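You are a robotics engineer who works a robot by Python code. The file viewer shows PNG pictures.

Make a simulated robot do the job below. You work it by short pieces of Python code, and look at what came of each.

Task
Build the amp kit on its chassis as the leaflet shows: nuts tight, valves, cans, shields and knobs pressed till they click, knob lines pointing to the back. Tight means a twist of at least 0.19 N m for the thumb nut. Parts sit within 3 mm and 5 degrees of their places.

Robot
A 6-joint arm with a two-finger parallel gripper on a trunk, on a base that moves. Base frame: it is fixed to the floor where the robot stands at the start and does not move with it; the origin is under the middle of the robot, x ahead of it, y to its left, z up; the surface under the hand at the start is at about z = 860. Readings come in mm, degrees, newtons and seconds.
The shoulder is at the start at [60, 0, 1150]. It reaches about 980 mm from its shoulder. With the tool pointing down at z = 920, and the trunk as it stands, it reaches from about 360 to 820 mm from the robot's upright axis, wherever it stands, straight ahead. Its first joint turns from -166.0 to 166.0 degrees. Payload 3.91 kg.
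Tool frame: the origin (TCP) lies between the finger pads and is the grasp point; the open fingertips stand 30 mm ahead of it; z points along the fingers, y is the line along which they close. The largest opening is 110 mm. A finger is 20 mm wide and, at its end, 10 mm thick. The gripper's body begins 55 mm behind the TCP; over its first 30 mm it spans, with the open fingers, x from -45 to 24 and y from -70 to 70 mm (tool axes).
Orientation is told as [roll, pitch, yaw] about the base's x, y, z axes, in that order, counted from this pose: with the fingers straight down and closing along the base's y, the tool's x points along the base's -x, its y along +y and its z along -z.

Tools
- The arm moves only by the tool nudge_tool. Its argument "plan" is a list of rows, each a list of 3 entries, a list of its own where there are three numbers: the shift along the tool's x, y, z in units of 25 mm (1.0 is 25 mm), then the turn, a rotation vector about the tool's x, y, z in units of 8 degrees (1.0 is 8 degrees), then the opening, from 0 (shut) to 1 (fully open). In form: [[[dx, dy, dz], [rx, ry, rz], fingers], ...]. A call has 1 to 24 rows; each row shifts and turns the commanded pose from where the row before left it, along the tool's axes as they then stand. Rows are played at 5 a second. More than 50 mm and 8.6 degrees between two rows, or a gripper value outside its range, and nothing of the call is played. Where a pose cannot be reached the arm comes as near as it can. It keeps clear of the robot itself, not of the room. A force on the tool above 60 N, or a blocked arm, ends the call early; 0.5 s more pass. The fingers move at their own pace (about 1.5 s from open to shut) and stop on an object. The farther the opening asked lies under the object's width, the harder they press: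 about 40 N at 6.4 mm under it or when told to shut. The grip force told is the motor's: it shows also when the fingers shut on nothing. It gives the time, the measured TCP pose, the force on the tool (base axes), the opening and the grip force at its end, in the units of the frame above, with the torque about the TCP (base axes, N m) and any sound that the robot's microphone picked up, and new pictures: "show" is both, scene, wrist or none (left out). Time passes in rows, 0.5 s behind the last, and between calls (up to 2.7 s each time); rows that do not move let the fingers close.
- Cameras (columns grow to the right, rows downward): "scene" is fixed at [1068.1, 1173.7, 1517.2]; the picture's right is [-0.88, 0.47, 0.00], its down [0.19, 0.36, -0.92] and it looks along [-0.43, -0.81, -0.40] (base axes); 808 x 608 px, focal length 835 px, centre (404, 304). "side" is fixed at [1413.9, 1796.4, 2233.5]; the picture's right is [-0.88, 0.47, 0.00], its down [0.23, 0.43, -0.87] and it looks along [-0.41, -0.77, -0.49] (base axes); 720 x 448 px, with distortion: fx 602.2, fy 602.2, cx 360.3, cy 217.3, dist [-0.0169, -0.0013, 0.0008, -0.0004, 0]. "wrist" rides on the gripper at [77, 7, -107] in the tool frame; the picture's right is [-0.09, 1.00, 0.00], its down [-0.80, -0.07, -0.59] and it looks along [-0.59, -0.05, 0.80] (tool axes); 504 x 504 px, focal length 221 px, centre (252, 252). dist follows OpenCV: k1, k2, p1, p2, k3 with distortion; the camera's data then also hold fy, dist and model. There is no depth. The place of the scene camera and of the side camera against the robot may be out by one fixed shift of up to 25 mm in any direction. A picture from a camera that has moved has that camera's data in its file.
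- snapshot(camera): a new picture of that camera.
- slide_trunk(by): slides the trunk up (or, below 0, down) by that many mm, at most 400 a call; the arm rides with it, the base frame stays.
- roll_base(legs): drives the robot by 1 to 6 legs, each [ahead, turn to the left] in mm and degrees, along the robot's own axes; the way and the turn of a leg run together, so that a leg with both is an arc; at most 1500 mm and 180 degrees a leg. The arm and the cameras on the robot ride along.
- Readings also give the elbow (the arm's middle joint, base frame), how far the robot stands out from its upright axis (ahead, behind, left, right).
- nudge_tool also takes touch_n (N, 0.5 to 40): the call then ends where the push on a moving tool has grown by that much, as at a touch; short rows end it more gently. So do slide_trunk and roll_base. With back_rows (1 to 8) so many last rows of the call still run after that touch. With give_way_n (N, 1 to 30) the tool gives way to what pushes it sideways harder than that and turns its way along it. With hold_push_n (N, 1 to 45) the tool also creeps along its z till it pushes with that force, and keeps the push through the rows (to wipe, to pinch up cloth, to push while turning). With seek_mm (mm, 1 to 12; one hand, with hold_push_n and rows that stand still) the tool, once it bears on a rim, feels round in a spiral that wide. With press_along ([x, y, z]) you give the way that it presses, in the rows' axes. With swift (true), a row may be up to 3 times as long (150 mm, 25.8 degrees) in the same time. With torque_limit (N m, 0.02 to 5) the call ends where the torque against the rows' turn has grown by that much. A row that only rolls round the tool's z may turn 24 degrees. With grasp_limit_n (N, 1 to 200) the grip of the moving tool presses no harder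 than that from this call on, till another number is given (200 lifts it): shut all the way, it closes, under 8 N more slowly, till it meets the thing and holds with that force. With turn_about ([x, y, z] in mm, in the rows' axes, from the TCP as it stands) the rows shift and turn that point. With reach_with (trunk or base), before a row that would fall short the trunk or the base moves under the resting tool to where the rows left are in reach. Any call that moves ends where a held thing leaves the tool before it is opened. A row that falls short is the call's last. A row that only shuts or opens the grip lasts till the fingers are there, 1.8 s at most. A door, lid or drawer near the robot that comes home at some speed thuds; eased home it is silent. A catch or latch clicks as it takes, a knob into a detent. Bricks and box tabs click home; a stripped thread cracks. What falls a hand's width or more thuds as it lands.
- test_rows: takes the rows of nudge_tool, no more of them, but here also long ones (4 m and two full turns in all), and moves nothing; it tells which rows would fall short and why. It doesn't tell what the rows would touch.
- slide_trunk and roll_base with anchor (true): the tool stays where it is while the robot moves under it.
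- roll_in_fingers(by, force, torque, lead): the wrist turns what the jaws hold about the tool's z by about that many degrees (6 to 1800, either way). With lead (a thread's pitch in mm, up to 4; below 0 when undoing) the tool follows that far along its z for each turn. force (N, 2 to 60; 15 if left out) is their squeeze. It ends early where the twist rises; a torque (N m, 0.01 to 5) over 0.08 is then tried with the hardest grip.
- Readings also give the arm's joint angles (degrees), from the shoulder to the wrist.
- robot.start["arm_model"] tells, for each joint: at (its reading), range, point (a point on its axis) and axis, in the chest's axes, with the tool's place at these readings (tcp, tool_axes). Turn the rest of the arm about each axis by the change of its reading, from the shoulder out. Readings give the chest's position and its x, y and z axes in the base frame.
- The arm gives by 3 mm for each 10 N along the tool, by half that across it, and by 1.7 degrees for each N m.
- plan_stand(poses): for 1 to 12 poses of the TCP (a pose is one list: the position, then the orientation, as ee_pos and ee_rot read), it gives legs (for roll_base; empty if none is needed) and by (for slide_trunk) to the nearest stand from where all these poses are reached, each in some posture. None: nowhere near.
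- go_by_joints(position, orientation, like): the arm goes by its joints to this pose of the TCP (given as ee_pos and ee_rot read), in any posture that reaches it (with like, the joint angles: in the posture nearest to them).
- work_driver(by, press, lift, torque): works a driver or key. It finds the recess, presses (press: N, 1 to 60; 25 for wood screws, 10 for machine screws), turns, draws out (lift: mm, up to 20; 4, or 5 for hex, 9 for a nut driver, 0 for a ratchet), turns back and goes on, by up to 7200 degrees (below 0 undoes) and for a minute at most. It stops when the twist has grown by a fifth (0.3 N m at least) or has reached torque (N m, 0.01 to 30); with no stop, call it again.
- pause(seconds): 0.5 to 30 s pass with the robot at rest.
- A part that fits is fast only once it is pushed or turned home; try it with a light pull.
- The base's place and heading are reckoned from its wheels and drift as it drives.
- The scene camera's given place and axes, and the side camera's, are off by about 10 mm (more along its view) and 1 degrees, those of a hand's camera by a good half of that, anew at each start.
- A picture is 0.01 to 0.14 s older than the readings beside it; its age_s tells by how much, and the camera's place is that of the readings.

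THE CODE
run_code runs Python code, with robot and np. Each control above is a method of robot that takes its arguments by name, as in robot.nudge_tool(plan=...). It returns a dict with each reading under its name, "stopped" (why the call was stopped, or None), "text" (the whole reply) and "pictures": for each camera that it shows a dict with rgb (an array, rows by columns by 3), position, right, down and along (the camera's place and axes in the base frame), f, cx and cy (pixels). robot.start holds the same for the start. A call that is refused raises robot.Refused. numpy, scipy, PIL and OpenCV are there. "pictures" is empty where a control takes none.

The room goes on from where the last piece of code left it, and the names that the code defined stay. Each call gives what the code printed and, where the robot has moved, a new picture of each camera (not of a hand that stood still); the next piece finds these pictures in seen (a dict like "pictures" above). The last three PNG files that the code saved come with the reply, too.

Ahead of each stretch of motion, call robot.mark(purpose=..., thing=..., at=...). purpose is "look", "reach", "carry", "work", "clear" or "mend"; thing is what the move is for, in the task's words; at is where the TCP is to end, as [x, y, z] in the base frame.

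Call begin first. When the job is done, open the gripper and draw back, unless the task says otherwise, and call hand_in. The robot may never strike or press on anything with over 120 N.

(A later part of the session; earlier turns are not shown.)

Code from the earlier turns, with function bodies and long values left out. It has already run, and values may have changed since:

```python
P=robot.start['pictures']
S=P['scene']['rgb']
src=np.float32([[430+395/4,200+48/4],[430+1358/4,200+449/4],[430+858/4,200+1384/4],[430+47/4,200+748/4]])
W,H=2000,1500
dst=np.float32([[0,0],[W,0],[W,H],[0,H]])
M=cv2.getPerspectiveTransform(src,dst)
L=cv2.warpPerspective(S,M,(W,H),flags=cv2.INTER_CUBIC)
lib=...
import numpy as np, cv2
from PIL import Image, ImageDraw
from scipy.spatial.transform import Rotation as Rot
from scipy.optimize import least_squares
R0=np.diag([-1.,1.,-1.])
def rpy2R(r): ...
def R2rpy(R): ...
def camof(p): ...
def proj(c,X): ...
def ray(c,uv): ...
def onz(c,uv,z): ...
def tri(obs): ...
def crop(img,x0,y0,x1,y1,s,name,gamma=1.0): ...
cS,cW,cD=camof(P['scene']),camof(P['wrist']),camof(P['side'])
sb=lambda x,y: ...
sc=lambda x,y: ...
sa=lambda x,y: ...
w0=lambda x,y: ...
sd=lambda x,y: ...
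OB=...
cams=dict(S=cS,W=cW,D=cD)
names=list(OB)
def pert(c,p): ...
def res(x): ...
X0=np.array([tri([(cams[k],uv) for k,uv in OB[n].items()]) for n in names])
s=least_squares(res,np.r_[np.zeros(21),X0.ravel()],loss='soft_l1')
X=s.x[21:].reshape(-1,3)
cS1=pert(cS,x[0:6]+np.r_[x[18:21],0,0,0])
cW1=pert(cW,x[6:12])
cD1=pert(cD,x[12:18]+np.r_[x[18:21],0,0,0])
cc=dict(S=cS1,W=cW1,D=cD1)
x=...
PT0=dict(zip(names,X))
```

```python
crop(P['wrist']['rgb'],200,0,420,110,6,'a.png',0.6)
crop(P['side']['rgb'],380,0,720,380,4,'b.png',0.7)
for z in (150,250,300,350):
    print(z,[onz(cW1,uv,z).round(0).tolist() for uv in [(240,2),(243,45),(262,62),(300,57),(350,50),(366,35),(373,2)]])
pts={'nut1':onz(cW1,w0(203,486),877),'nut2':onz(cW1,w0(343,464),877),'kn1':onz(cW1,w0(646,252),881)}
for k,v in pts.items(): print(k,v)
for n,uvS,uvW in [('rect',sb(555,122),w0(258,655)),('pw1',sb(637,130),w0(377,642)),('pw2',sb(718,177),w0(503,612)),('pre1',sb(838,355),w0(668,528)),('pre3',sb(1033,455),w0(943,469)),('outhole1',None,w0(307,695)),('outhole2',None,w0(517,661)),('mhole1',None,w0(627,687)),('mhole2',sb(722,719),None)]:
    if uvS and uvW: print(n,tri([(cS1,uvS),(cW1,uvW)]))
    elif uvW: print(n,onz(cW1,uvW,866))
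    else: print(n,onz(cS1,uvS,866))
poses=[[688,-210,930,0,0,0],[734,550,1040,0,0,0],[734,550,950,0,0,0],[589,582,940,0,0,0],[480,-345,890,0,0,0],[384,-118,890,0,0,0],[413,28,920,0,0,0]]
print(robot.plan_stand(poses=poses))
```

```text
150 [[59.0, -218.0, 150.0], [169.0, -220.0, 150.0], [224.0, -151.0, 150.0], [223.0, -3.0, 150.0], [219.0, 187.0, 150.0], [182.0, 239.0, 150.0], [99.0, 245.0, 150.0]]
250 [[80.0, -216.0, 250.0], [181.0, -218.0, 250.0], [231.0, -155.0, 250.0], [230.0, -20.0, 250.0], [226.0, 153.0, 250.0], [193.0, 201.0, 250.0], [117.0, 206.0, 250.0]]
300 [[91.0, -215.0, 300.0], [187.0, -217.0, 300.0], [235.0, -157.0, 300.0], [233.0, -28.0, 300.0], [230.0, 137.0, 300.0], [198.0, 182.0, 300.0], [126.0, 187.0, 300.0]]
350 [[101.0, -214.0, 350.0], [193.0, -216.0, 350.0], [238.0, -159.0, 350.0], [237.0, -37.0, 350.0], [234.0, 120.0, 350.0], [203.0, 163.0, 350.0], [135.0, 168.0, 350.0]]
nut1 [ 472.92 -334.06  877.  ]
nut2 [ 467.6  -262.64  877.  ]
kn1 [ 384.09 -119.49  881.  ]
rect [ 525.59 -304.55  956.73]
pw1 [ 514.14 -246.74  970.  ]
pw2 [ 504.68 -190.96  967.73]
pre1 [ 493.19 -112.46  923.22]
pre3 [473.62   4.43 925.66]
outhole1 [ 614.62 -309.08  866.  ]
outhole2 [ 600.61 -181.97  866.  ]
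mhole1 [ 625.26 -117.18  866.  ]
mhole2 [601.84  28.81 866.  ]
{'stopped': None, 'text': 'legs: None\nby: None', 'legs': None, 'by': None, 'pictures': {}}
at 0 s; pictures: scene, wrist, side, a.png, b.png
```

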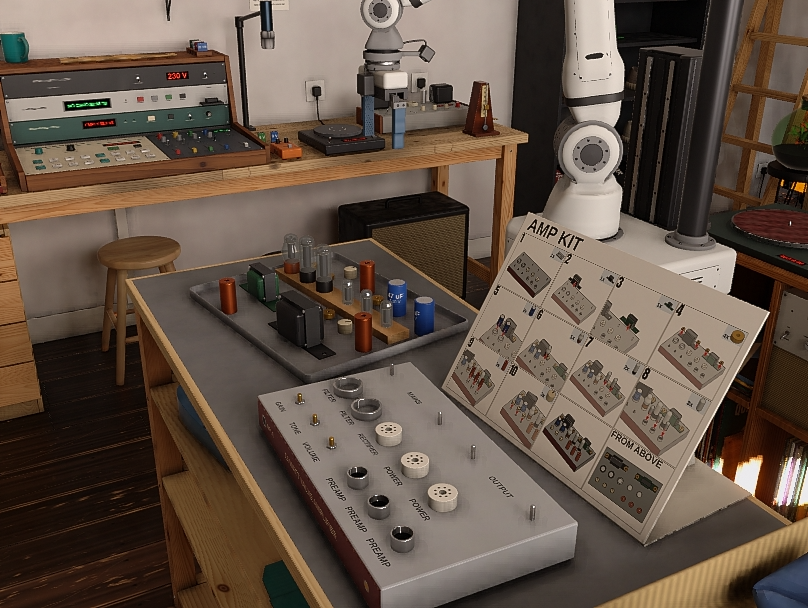

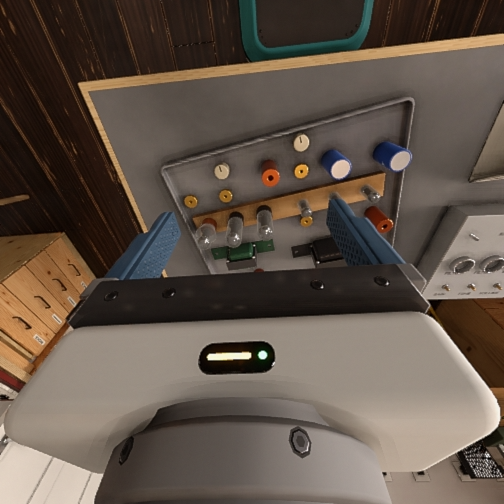

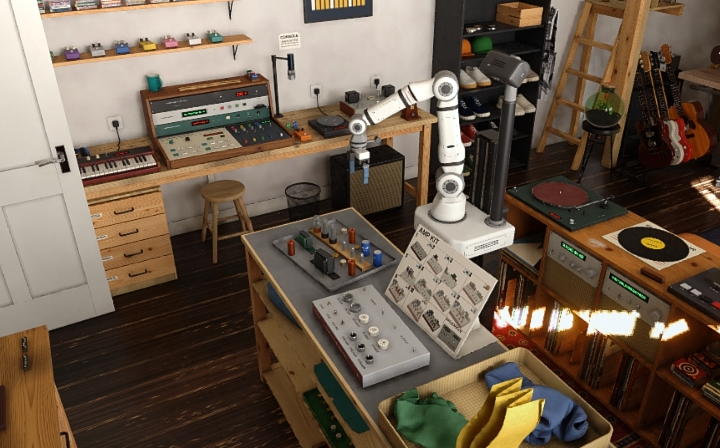

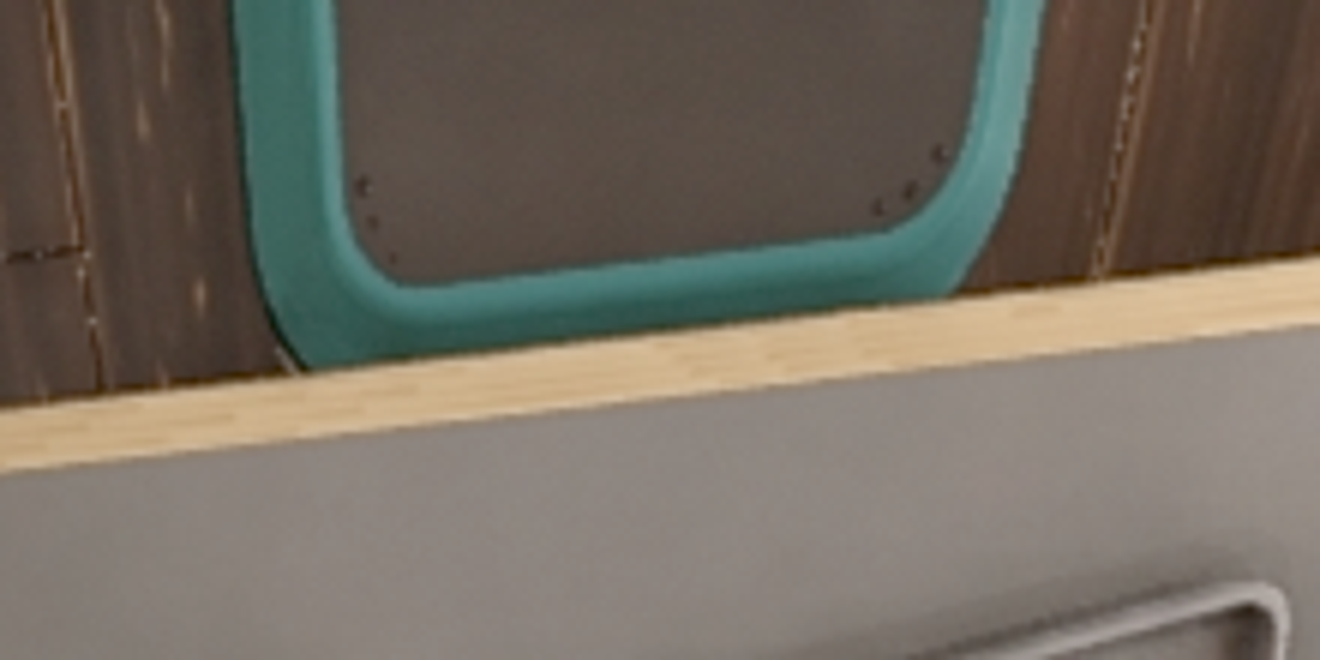

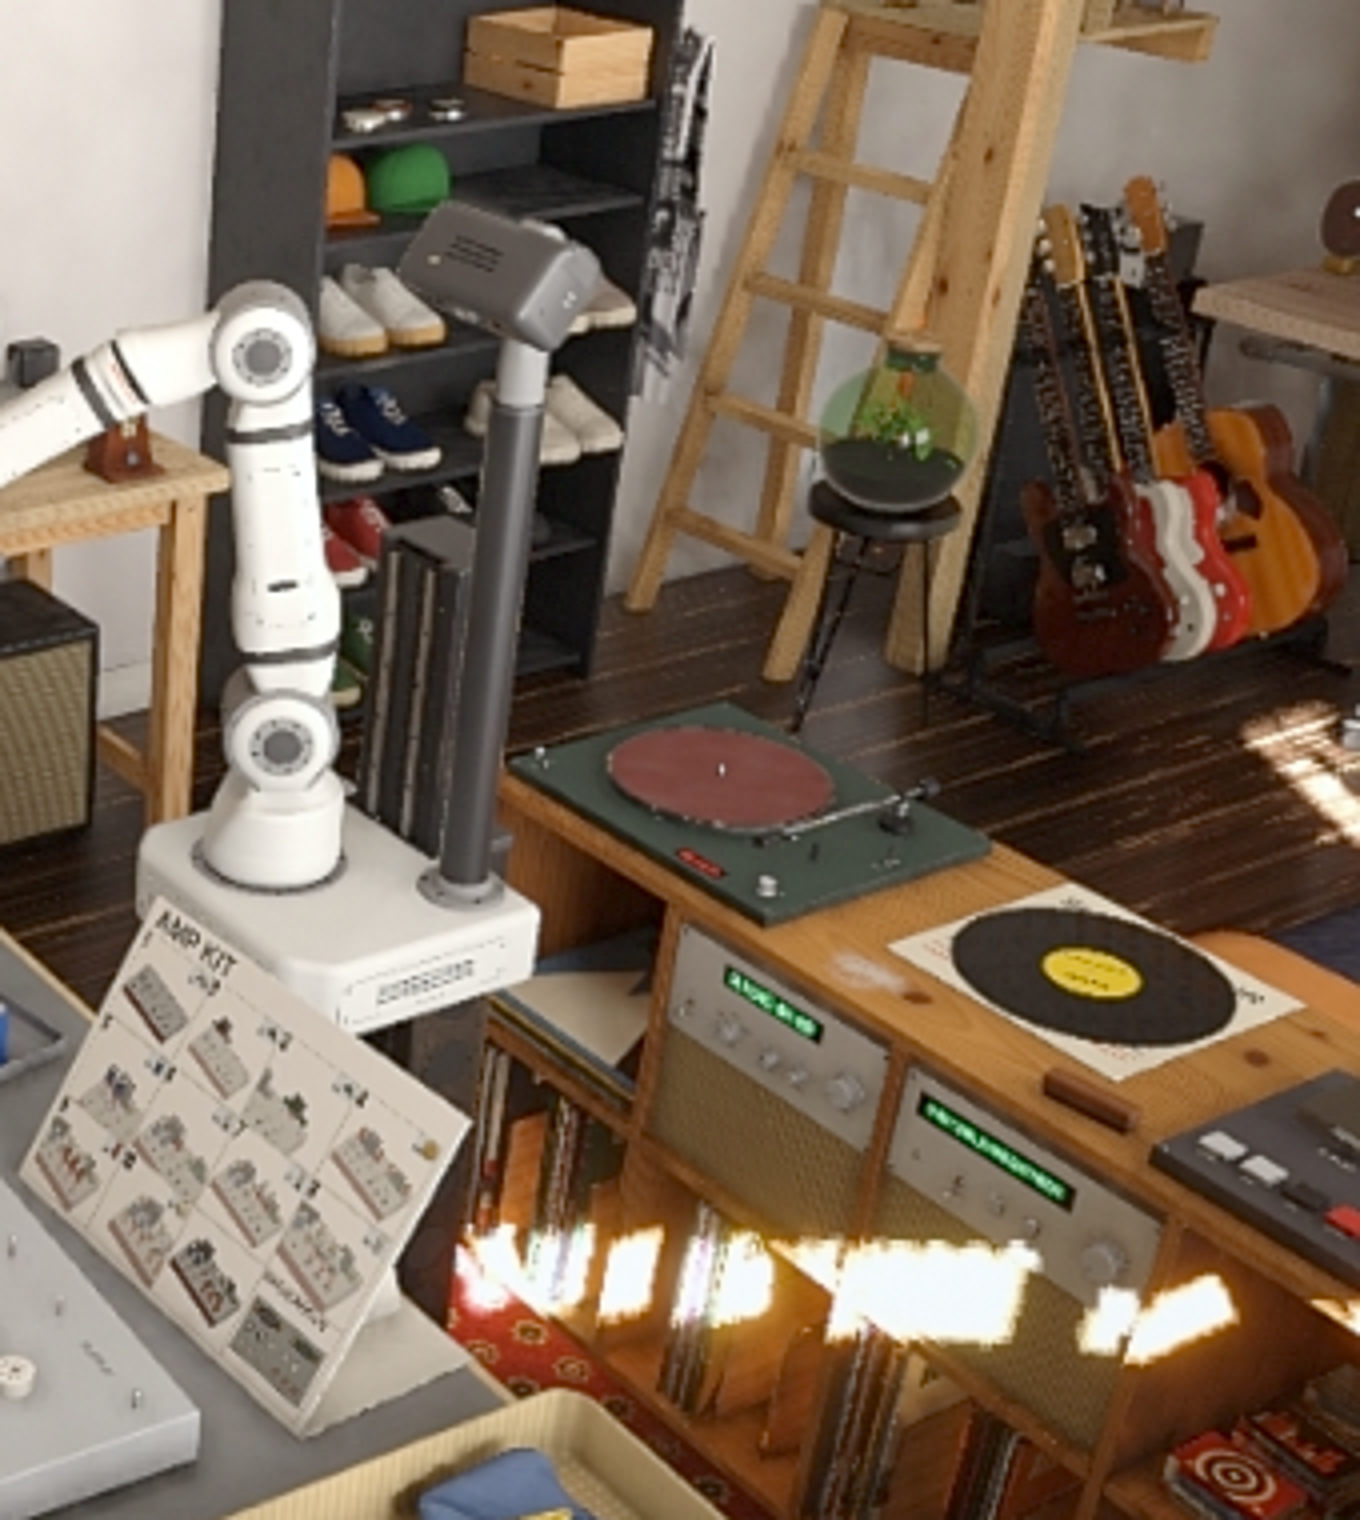

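```python
sd2=lambda x,y:(380+x/4,y/4)
print('leg foot',onz(cD1,sd(165,968),0))
for uv in [(480,1290),(600,1395),(740,1520)]: print('sideboard foot',onz(cD1,sd2(*uv),0))
for z in (700,800,900): print(z,[onz(cD1,sd2(*uv),z).round(0).tolist() for uv in [(505,775),(900,1020),(1360,1290)]])
print('turntable corner',tri([(cD1,sd2(508,762)),(cS1,(709,214))]))
print('head',tri([(cD1,sd2(466,880)),(cS1,(692,236))]))
crop(P['side']['rgb'],230,230,420,448,6,'a.png',0.6)
crop(P['side']['rgb'],460,170,720,448,5,'b.png',0.6)
crop(P['scene']['rgb'],660,150,808,520,4,'c.png',0.6)
for r in (800,810,820,825,830):
    t=robot.test_rows(plan=[[[-(r-380)/25,200/25,(1181.5-950)/25],[0,0,0],1]])
    print(r,t['text'])
for ps in ([[734,550,1030,0,0,0],[734,550,950,0,0,0],[589,582,940,0,0,0],[608,-245,900,0,0,0],[473,-334,890,0,0,0]],[[688,-210,930,0,0,0],[734,550,960,0,0,0]]):
    print(robot.plan_stand(poses=ps)['text'])
```

```text
leg foot [ 810.34 -426.72    0.  ]
sideboard foot [-560.92 -247.23    0.  ]
sideboard foot [-561.18    6.      0.  ]
sideboard foot [-558.3   271.42    0.  ]
700 [[-689.0, -471.0, 700.0], [-685.0, 240.0, 700.0], [-705.0, 809.0, 700.0]]
800 [[-550.0, -321.0, 800.0], [-546.0, 343.0, 800.0], [-565.0, 874.0, 800.0]]
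900 [[-411.0, -172.0, 900.0], [-407.0, 445.0, 900.0], [-425.0, 939.0, 900.0]]
turntable corner [-377.26 -107.03  938.89]
head [-84.47 141.36 996.74]
800 every row is in reach
810 every row is in reach
820 every row is in reach
825 every row is in reach
830 every row is in reach
legs: None
by: None
legs: [[0.0, 3.8], [1127.5, 0.0], [0.0, 86.2]]
by: 0.0
at 0 s; pictures: scene, wrist, side, a.png, b.png, c.png
```

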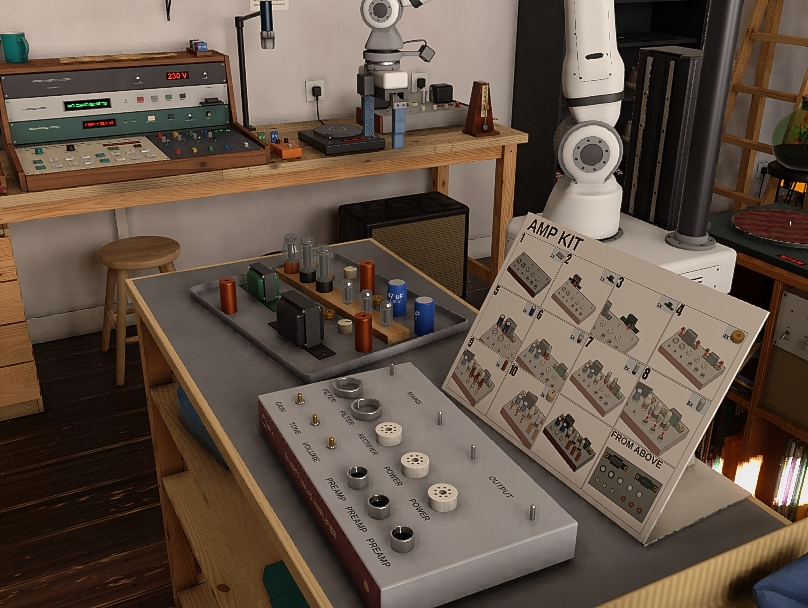

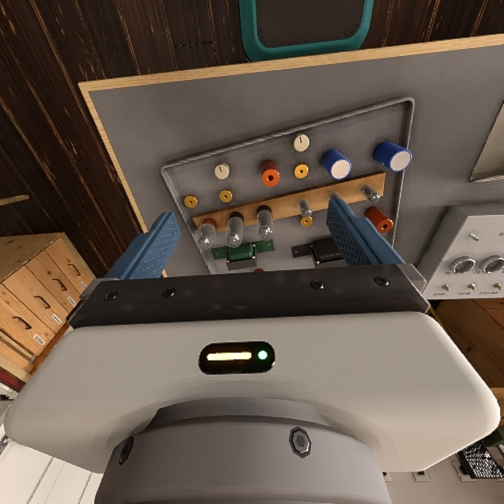

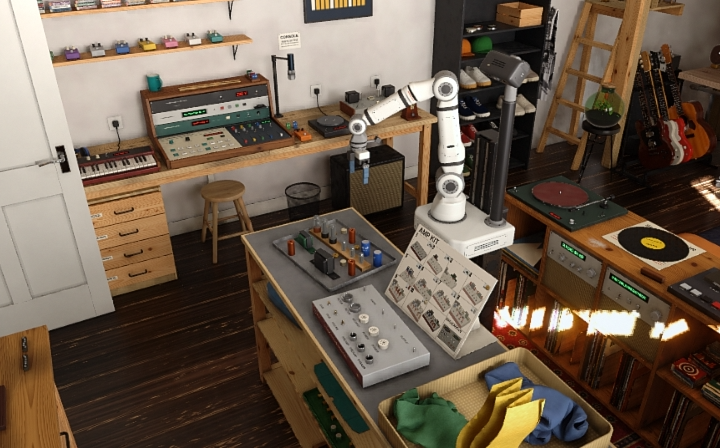

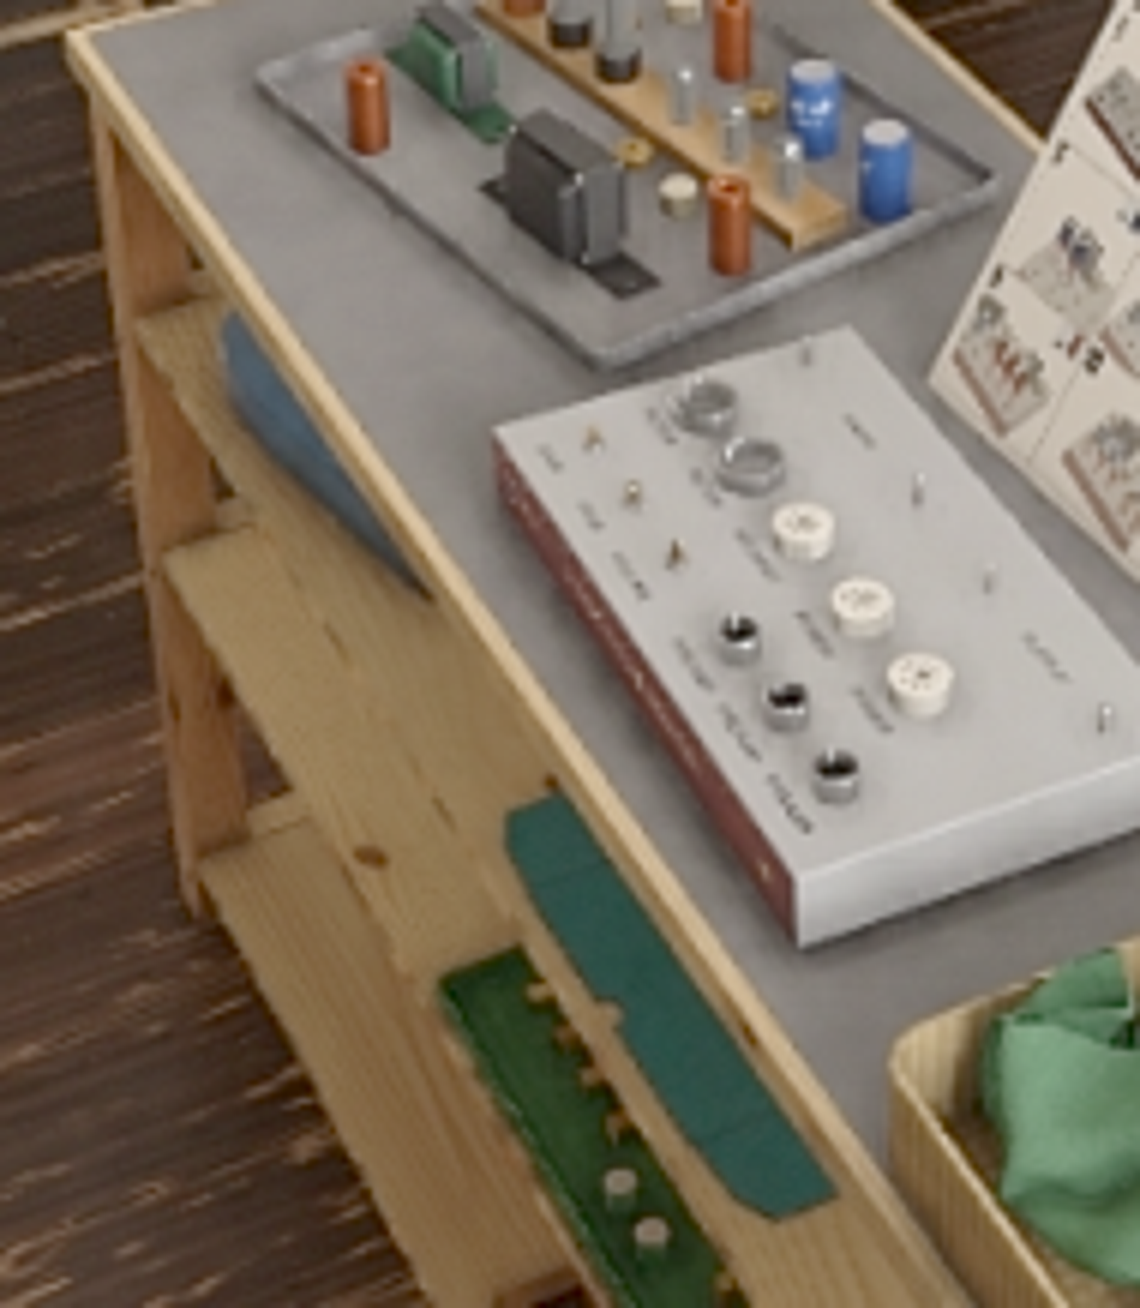

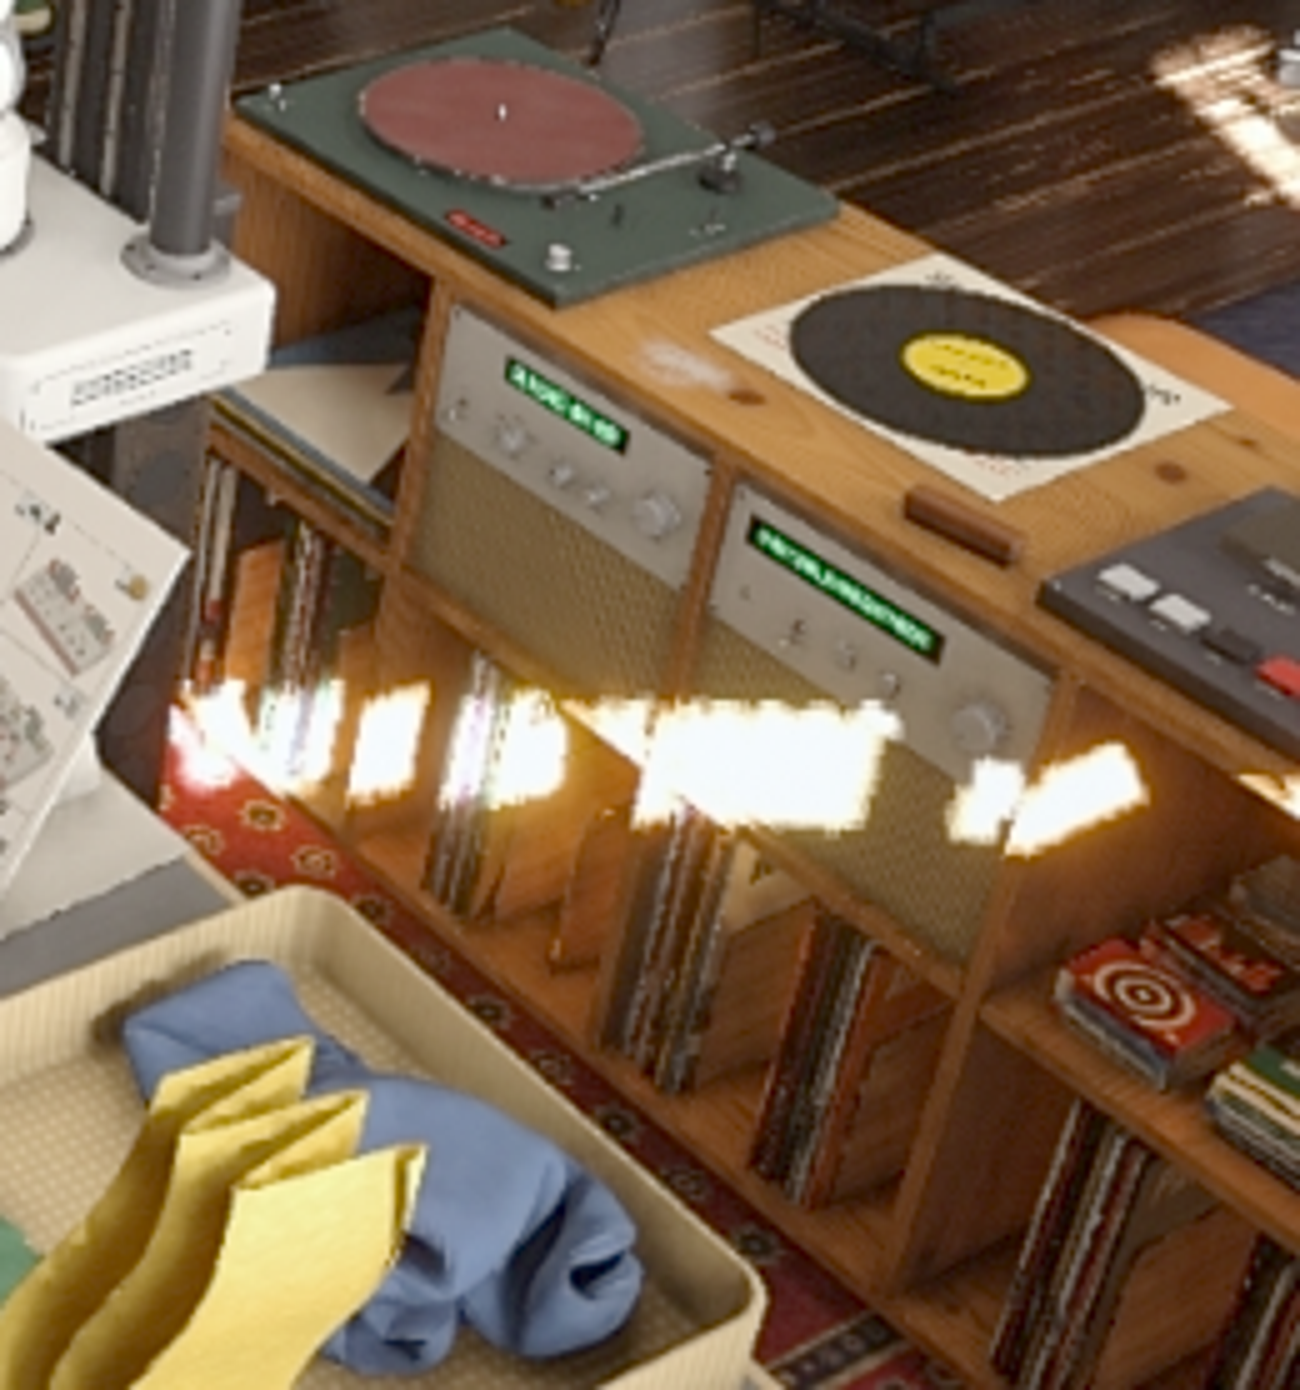

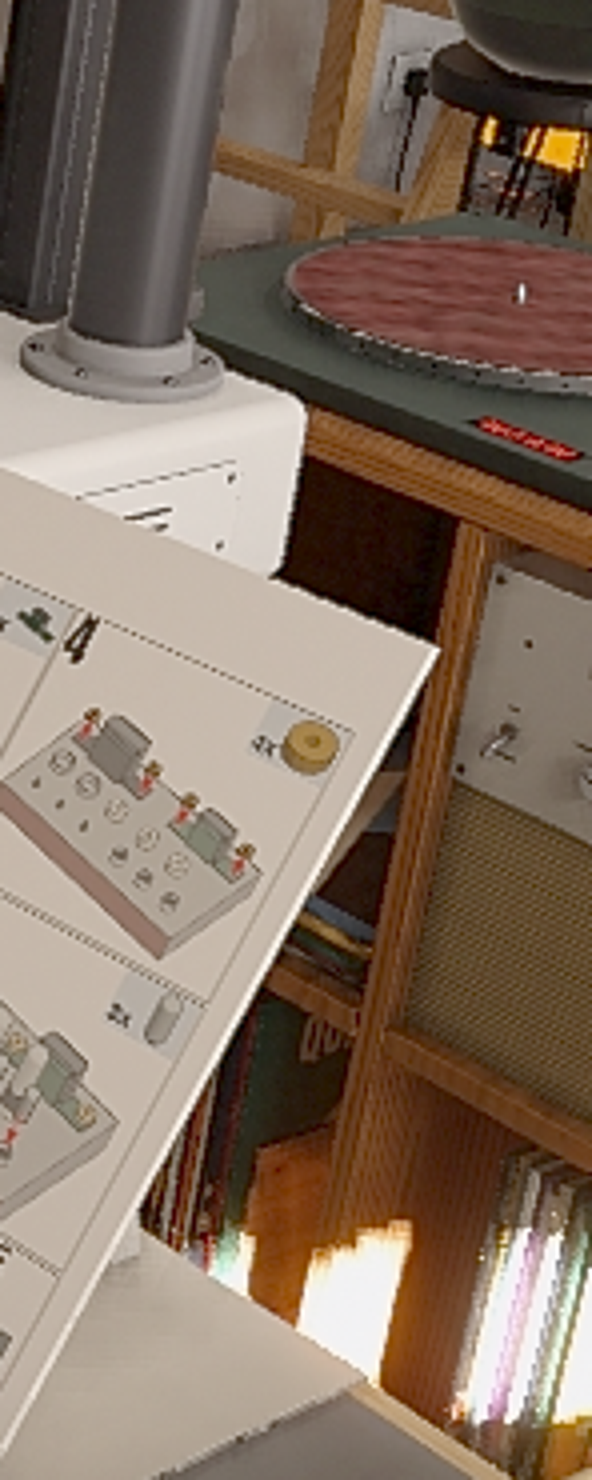

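```python
print('bench edge', onz(cW1,(503,34.5),858), onz(cW1,(300,57.8),858))
LOG=[]
robot.mark(purpose='reach',thing='stand that reaches tray and chassis, for the mains transformer',at=[378,12,1181])
r=robot.roll_base(legs=[[-88,0],[0,-76],[-218,0],[0,76],[115,0]])
print(r['text'])
```

```text
bench edge [272.95 161.18 858.  ] [ 272.88 -122.66  858.  ]
time: 10.7
ee_pos: [366.0, 9.6, 1181.4]
ee_rot: [-0.1, -0.1, 0.2]
contact_force: [-0.3, -1.1, 0.5]
ft_torque: [0.01, 0.02, 0.02]
grip_width: 110.1
finger_force: 0.0
joint angles: [32.2, 0.7, 0.0, 121.2, 0.1, 58.1, -32.3]
elbow: [80.6, 183.0, 1552.6]
trunk travel left (down, up): [-575.0, 35.0]
robot x, y, heading: [-12.7, 210.3, -0.0]
stands out: [437.0, 260.0, 263.0, 271.0]
chest position: [-13.4, 210.3, 1150.0]
chest axes: [[1.0, 0.0022, -0.0008], [-0.0022, 1.0, 0.0001], [0.0008, -0.0001, 1.0]]
at 11 s; pictures: scene, wrist, side
```

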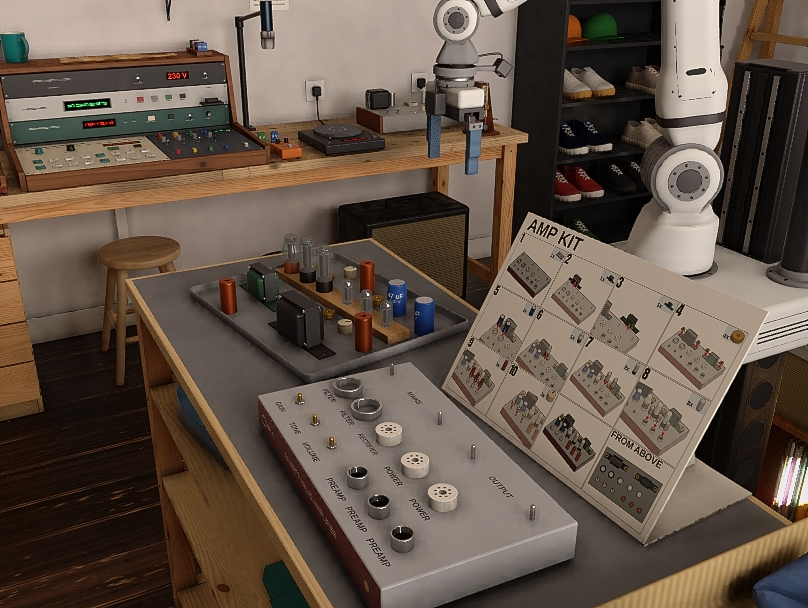

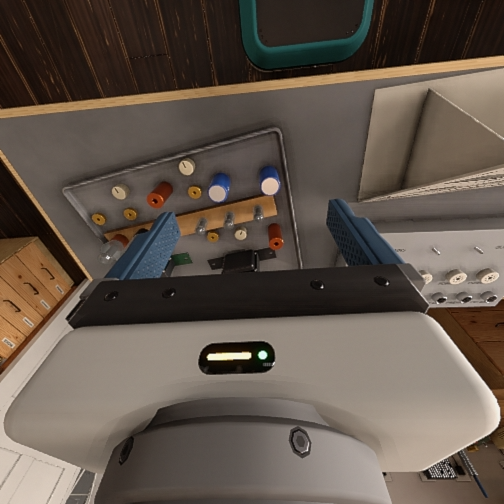

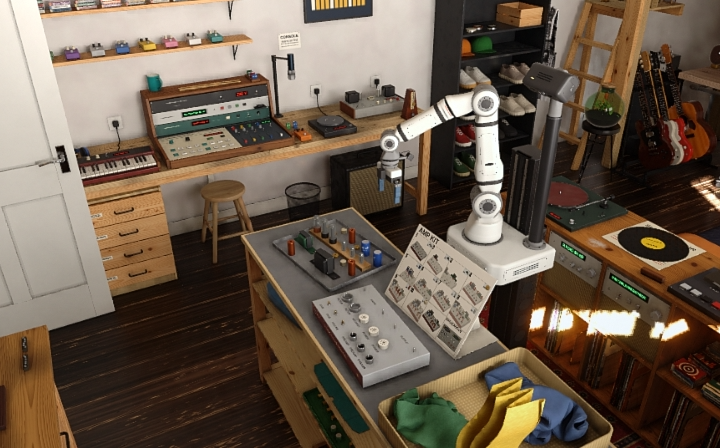

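```python
V1=dict(seen); r1=r
W1=seen['wrist']; print({k:v for k,v in W1.items() if k!='rgb'})
c=pert(camof(W1),s.x[6:12])
def overlay(p,c,pts,box,sx,name,gamma=1.0,polys=()):
    x0,y0,x1,y1=box
    a=p['rgb'][y0:y1,x0:x1]
    if gamma!=1.0: a=(255*(a/255.)**gamma).astype(np.uint8)
    im=Image.fromarray(a).resize(((x1-x0)*sx,(y1-y0)*sx),Image.BICUBIC); d=ImageDraw.Draw(im)
    for n,X in pts.items():
        u=(proj(c,X)-[x0,y0])*sx
        d.line([u[0]-5,u[1],u[0]+5,u[1]],fill=(255,0,255)); d.line([u[0],u[1]-5,u[0],u[1]+5],fill=(255,0,255)); d.text((u[0]+6,u[1]+4),n,fill=(0,255,0))
    for pl in polys:
        u=(proj(c,pl)-[x0,y0])*sx
        d.line([tuple(q) for q in u],fill=(0,255,255))
    im.save(name)
overlay(W1,c,PT0,(60,110,300,290),6,'a.png')
overlay(W1,c,PT0,(344,170,504,320),8,'b.png')
crop(W1['rgb'],200,0,420,110,6,'c.png',0.6)
```

```text
{'position': array([ 287.4,   14.5, 1287.9]), 'right': array([0.08, 1.  , 0.  ]), 'down': array([ 0.8 , -0.07,  0.6 ]), 'along': array([ 0.59, -0.05, -0.8 ]), 'f': 221.0, 'cx': 252.0, 'cy': 252.0, 'age_s': 0.028}
at 11 s; pictures: a.png, b.png, c.png
```

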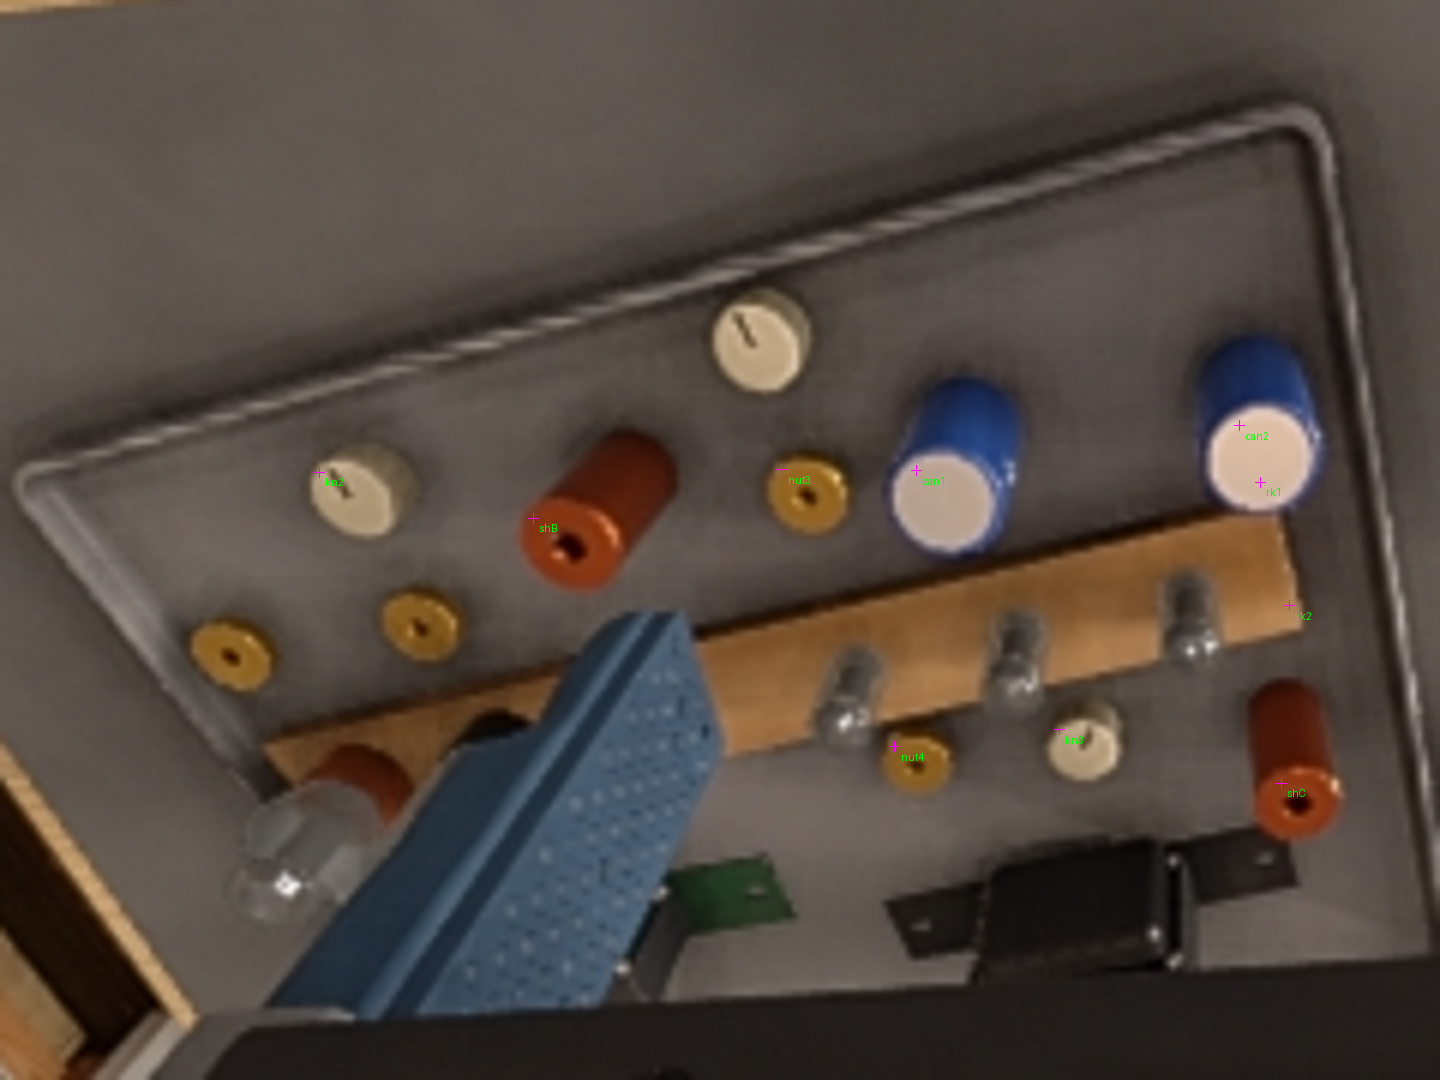

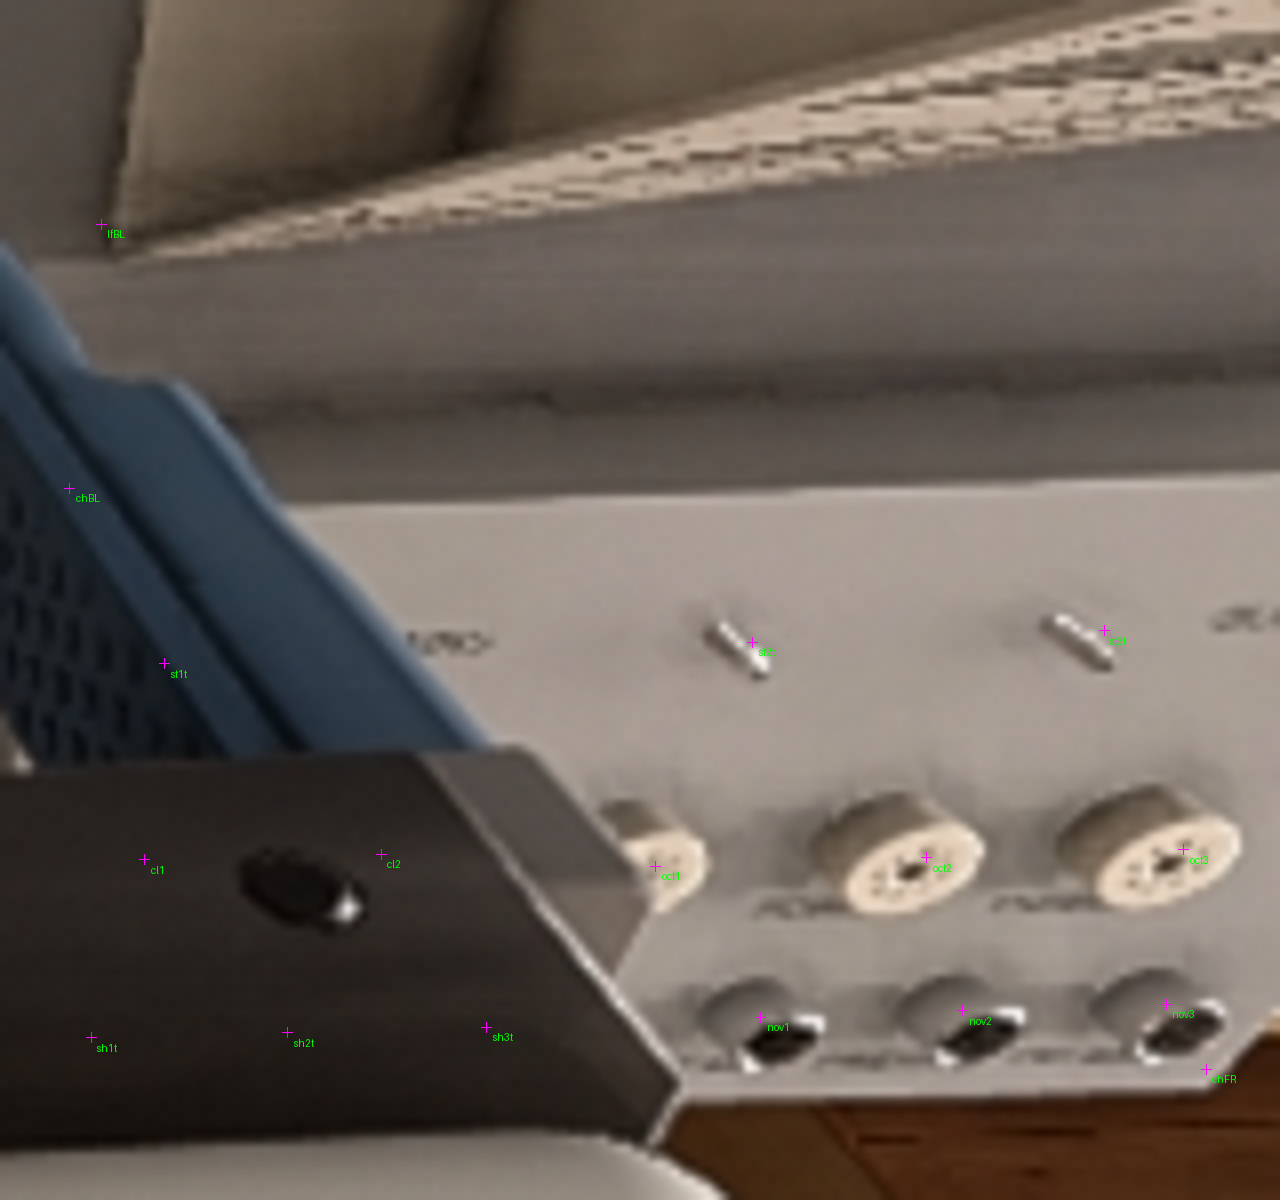

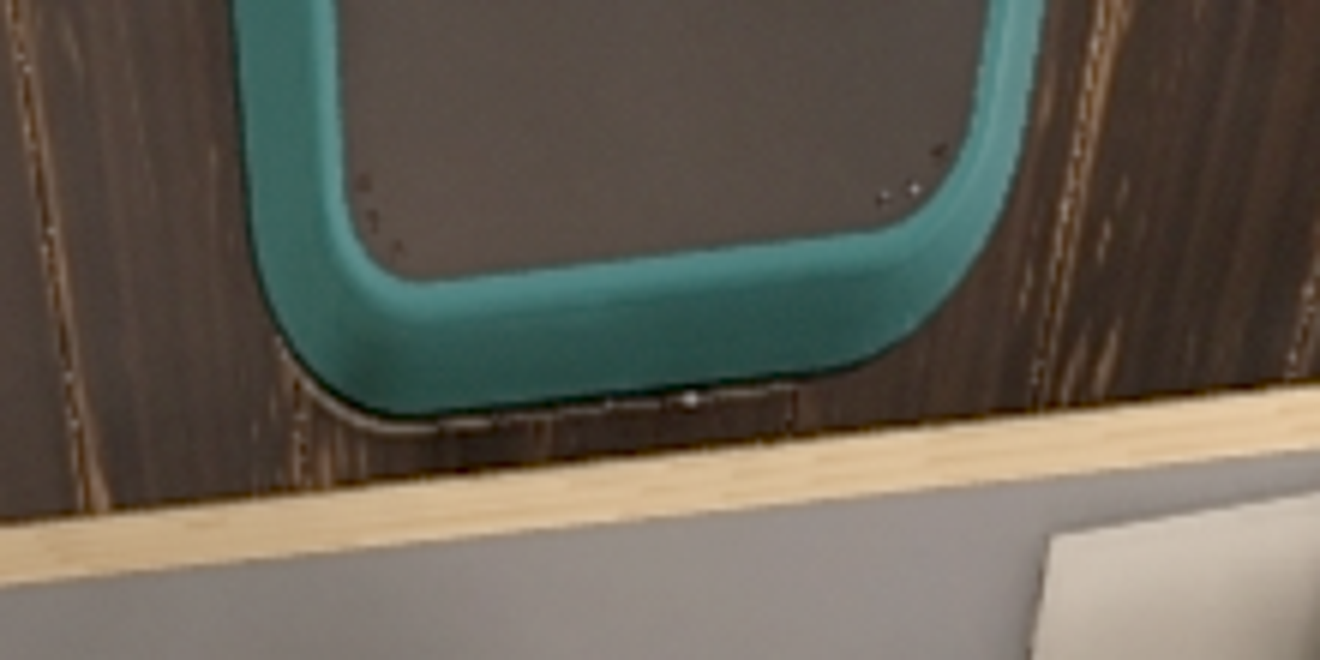

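```python
w1a=lambda x,y:(60+x/6,110+y/6); w1b=lambda x,y:(344+x/8,170+y/8)
O1={'kn2':w1a(353,497),'shB':w1a(569,548),'nut3':w1a(807,497),'can1':w1a(943,502),'can2':w1a(1261,458),'nut4':w1a(916,764),'kn3':w1a(1083,749),'shC':w1a(1297,803),'rk2':w1a(1301,629),
 'st2t':w1b(760,666),'st3t':w1b(1106,659),'oct2':w1b(911,870),'oct3':w1b(1167,864),'nov1':w1b(783,1040),'nov2':w1b(981,1035),'nov3':w1b(1182,1029),'lfBL':w1b(118,259)}
for n,uv in O1.items(): OB[n]['V']=uv
OB['lfBR'].pop('D',None)
OB['kn1']=dict(W=w0(646,252),V=w1a(758,347)); OB['nut1']=dict(W=w0(203,486),V=w1a(231,657)); OB['nut2']=dict(W=w0(343,464),V=w1a(420,628))
OB['mh1']=dict(W=w0(627,687),V=w1a(922,925)); OB['mh2']=dict(S=sb(722,719),V=w1a(1266,858)); OB['oh2']=dict(W=w0(517,661),V=w1a(756,891))
del OB['lfBR']
names=list(OB); cV=camof(W1); cams['V']=cV
def drift(c,d):
    Rz=Rot.from_euler('z',d[2],degrees=True).as_matrix(); o=np.array([0,210,0.])
    e=dict(c); e['C']=Rz@(c['C']-o)+o+[d[0],d[1],0]; e['A']=c['A']@Rz.T; return e
def mk(x):
    sh=x[18:21]
    return dict(S=pert(cS,x[0:6]+np.r_[sh,0,0,0]),W=pert(cW,x[6:12]),D=pert(cD,x[12:18]+np.r_[sh,0,0,0]),V=drift(pert(cV,x[6:12]+x[24:30]),x[21:24]))
def res2(x):
    cc=mk(x); X=x[30:].reshape(-1,3); r=[]; sh=x[18:21]
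    for i,n in enumerate(names):
        for k,uv in OB[n].items(): r+=list((proj(cc[k],X[i])-uv)/0.3)
    r+=list(x[0:3]/10)+list(x[3:6]/.7)+list(x[6:9]/4)+list(x[9:12]/.4)+list(x[12:15]/10)+list(x[15:18]/.7)+list(sh/12)+list(x[21:23]/6)+[x[23]/1]+list(x[24:27]/.8)+list(x[27:30]/.15)
    g=lambda n:X[names.index(n)]
    for grp in (['chBL','chFL','chFR','chBR'],['st1t','st2t','st3t','st4t'],['oct1','oct2','oct3'],['nov1','nov2','nov3'],['sh1t','sh2t','sh3t'],['shA','shB','shC'],['can1','can2'],['kn1','kn2','kn3'],['nut1','nut2','nut3','nut4'],['tab1','tab2','chBRb'],['mh1','mh2','oh2']):
        z=np.array([g(n)[2] for n in grp]); r+=list((z-z.mean())/0.3)
    r.append((g('tab1')[2]-860)/5)
    return np.array(r)
X0=np.array([PT0[n] if n in PT0 else tri([(cams[k],uv) for k,uv in OB[n].items()]) for n in names])
s2=least_squares(res2,np.r_[s.x[:21],np.zeros(9),X0.ravel()],loss='soft_l1')
print(s2.x[:30],s2.cost); cc=mk(s2.x); X=s2.x[30:].reshape(-1,3)
for n,x in zip(names,X): print(n,x,{k:(proj(cc[k],x)-uv).round(1).tolist() for k,uv in OB[n].items()})
PT1=dict(zip(names,X))
for z in (30,60,100): print('skirt',z,onz(cc['V'],(200+600/6,398/6),z))
print('edge',onz(cc['V'],(200+600/6,452/6),858))
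```

```text
[ -2.6   -3.35  -1.33   0.29   0.29  -0.19  -0.28   0.14   3.14  -0.22  -0.1    0.04   4.76   2.34  -6.93  -0.55   0.17   0.23   2.63  -1.29 -18.75 -10.45
  -3.27  -0.12  -0.09  -0.05   0.4   -0.11  -0.19   0.02] 45.87984233763588
shA [ 688.17 -211.44  924.01] {'S': [0.0, -0.0], 'D': [-0.1, 0.0]}
shB [ 423.95 -177.3   924.11] {'S': [-0.1, 0.1], 'W': [0.1, 0.0], 'D': [-0.1, 0.6], 'V': [-0.1, -0.1]}
shC [534.12  36.1  923.92] {'S': [0.1, -0.3], 'W': [-0.2, 0.1], 'D': [0.1, 0.2], 'V': [0.2, 0.0]}
can1 [419.13 -64.04 924.16] {'S': [-0.3, 0.1], 'W': [0.1, -0.1], 'D': [-0.0, -0.3], 'V': [0.0, -0.1]}
can2 [413.99  27.83 924.1 ] {'S': [0.2, -0.1], 'W': [-0.0, 0.1], 'D': [-0.0, 0.2], 'V': [-0.1, -0.0]}
kn2 [ 419.2  -263.39  880.2 ] {'S': [0.7, -0.0], 'W': [-0.2, 0.1], 'D': [0.1, 0.1], 'V': [0.1, 0.1]}
kn3 [534.26 -39.18 880.29] {'S': [0.0, 0.3], 'D': [0.1, -0.2], 'V': [-0.1, 0.1]}
nut3 [ 432.44 -117.65  876.28] {'S': [-0.2, 0.1], 'W': [0.0, -0.2], 'D': [-0.5, -0.2], 'V': [0.1, -0.1]}
nut4 [ 538.15 -102.25  876.2 ] {'S': [-0.4, -0.2], 'W': [0.1, -0.7], 'D': [0.0, 0.1], 'V': [0.0, 0.0]}
st1t [576.17 220.07 929.26] {'S': [-0.1, -0.1], 'W': [0.0, -0.1], 'D': [0.0, 0.2]}
st2t [581.64 366.69 929.24] {'S': [0.2, -0.1], 'D': [-0.1, 0.3], 'V': [-0.1, 0.3]}
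st3t [585.61 452.93 929.29] {'S': [0.1, 0.1], 'D': [-0.2, -0.2], 'V': [-0.0, -0.0]}
st4t [590.97 582.13 929.27] {'S': [0.0, 0.1], 'D': [-0.0, -0.2]}
sh1t [723.55 231.39 925.06] {'S': [-0.0, 0.1], 'W': [-0.1, 0.0], 'D': [0.2, -0.1]}
sh2t [726.11 290.68 925.01] {'S': [-0.2, -0.1], 'W': [0.1, -0.2], 'D': [0.3, 0.2]}
sh3t [728.53 350.24 925.03] {'S': [-0.1, -0.1], 'W': [0.1, -0.2], 'D': [-0.1, 0.1]}
oct1 [657.59 368.01 926.41] {'S': [-0.0, 0.1], 'D': [0.0, -0.3]}
oct2 [660.85 441.9  926.36] {'S': [-0.1, -0.1], 'D': [-0.3, 0.0], 'V': [0.2, -0.3]}
oct3 [663.68 511.54 926.41] {'S': [-0.1, 0.0], 'D': [-0.1, -0.1], 'V': [0.2, -0.4]}
nov1 [732.41 435.   927.51] {'S': [0.1, -0.0], 'D': [-0.0, 0.4], 'V': [-0.2, 0.2]}
nov2 [734.51 493.97 927.47] {'S': [0.0, 0.0], 'D': [0.1, -0.0], 'V': [-0.1, 0.1]}
nov3 [736.65 553.11 927.45] {'S': [0.0, 0.1], 'D': [0.0, -0.3], 'V': [-0.0, 0.2]}
cl1 [652.46 233.92 921.99] {'S': [0.2, -0.0], 'W': [-0.2, 0.6], 'D': [0.2, 0.1]}
cl2 [655.51 299.69 922.23] {'S': [0.2, -0.0], 'W': [-0.2, 0.6], 'D': [0.1, 0.1]}
chBL [532.84 194.83 911.22] {'S': [-0.2, 0.0], 'W': [0.1, -0.3], 'D': [-0.3, -0.1]}
chFL [768.95 188.33 911.21] {'S': [-0.1, -0.0], 'D': [0.2, 0.0]}
chFR [785.61 601.22 911.22] {'S': [0.1, -0.1], 'D': [-0.5, 0.6]}
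chBR [549.84 609.84 911.22] {'S': [-0.1, -0.0], 'D': [0.3, 0.1]}
chBRb [544.24 604.35 857.74] {'S': [-0.1, 0.1], 'D': [0.3, -0.8]}
lfTL [ 336.48  200.87 1119.28] {'S': [-0.1, -0.0], 'D': [0.2, 0.0]}
lfTR [ 316.63  621.46 1120.12] {'S': [0.0, 0.0], 'D': [-0.0, -0.0]}
lfBL [485.47 211.22 863.56] {'S': [0.3, 0.2], 'W': [0.1, 0.5], 'D': [-0.4, -0.5], 'V': [-0.2, -0.2]}
tab1 [ 272.84 -468.06  857.68] {'S': [0.1, -0.1], 'D': [0.5, -0.0], 'W': [-0.0, 0.2]}
tab2 [ 824.17 -465.54  857.75] {'S': [0.0, 0.2], 'D': [-0.1, -0.4]}
rk1 [448.18  35.09 878.73] {'S': [-0.4, -0.1], 'W': [0.1, -0.2], 'D': [0.1, 0.2]}
rk2 [492.01  42.99 879.23] {'S': [0.2, -0.0], 'W': [-0.4, 0.3], 'D': [-0.1, -0.2], 'V': [0.7, -0.2]}
kn1 [ 384.01 -120.39  880.19] {'W': [0.1, -0.2], 'V': [-0.1, 0.3]}
nut1 [ 473.59 -335.86  876.2 ] {'W': [0.1, 0.0], 'V': [-0.1, -0.0]}
nut2 [ 468.14 -264.14  876.21] {'W': [0.1, 0.0], 'V': [-0.1, -0.0]}
mh1 [ 626.21 -118.47  864.2 ] {'W': [-0.1, -0.2], 'V': [0.1, 0.2]}
mh2 [601.92  26.8  864.18] {'S': [-0.0, -0.0], 'V': [0.0, 0.0]}
oh2 [ 602.05 -183.43  864.2 ] {'W': [-0.0, -0.1], 'V': [0.0, 0.1]}
skirt 30 [223.89 219.24  30.  ]
skirt 60 [225.14 214.28  60.  ]
skirt 100 [226.79 207.67 100.  ]
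edge [268.85  82.83 858.  ]
at 11 s; pictures: none, as the robot has not moved
```

```python
robot.mark(purpose='reach',thing='stand that reaches tray and chassis, for the mains transformer',at=[392,10,1181])
r=robot.roll_base(legs=[[26,0]])
print(r['text'])
```

```text
time: 12.0
ee_pos: [391.0, 10.4, 1181.7]
ee_rot: [-0.1, -0.1, 0.2]
contact_force: [0.2, 0.3, 1.1]
ft_torque: [0.02, 0.0, 0.02]
grip_width: 110.1
finger_force: 0.0
joint angles: [32.2, 0.7, 0.0, 121.2, 0.1, 58.1, -32.3]
elbow: [105.2, 187.6, 1549.3]
trunk travel left (down, up): [-575.0, 35.0]
robot x, y, heading: [16.3, 214.6, 0.1]
stands out: [435.0, 260.0, 263.0, 271.0]
chest position: [11.3, 210.2, 1150.7]
chest axes: [[1.0, 0.0022, 0.0003], [-0.0022, 1.0, 0.0], [-0.0003, 0.0, 1.0]]
at 12 s; pictures: scene, wrist, side
```

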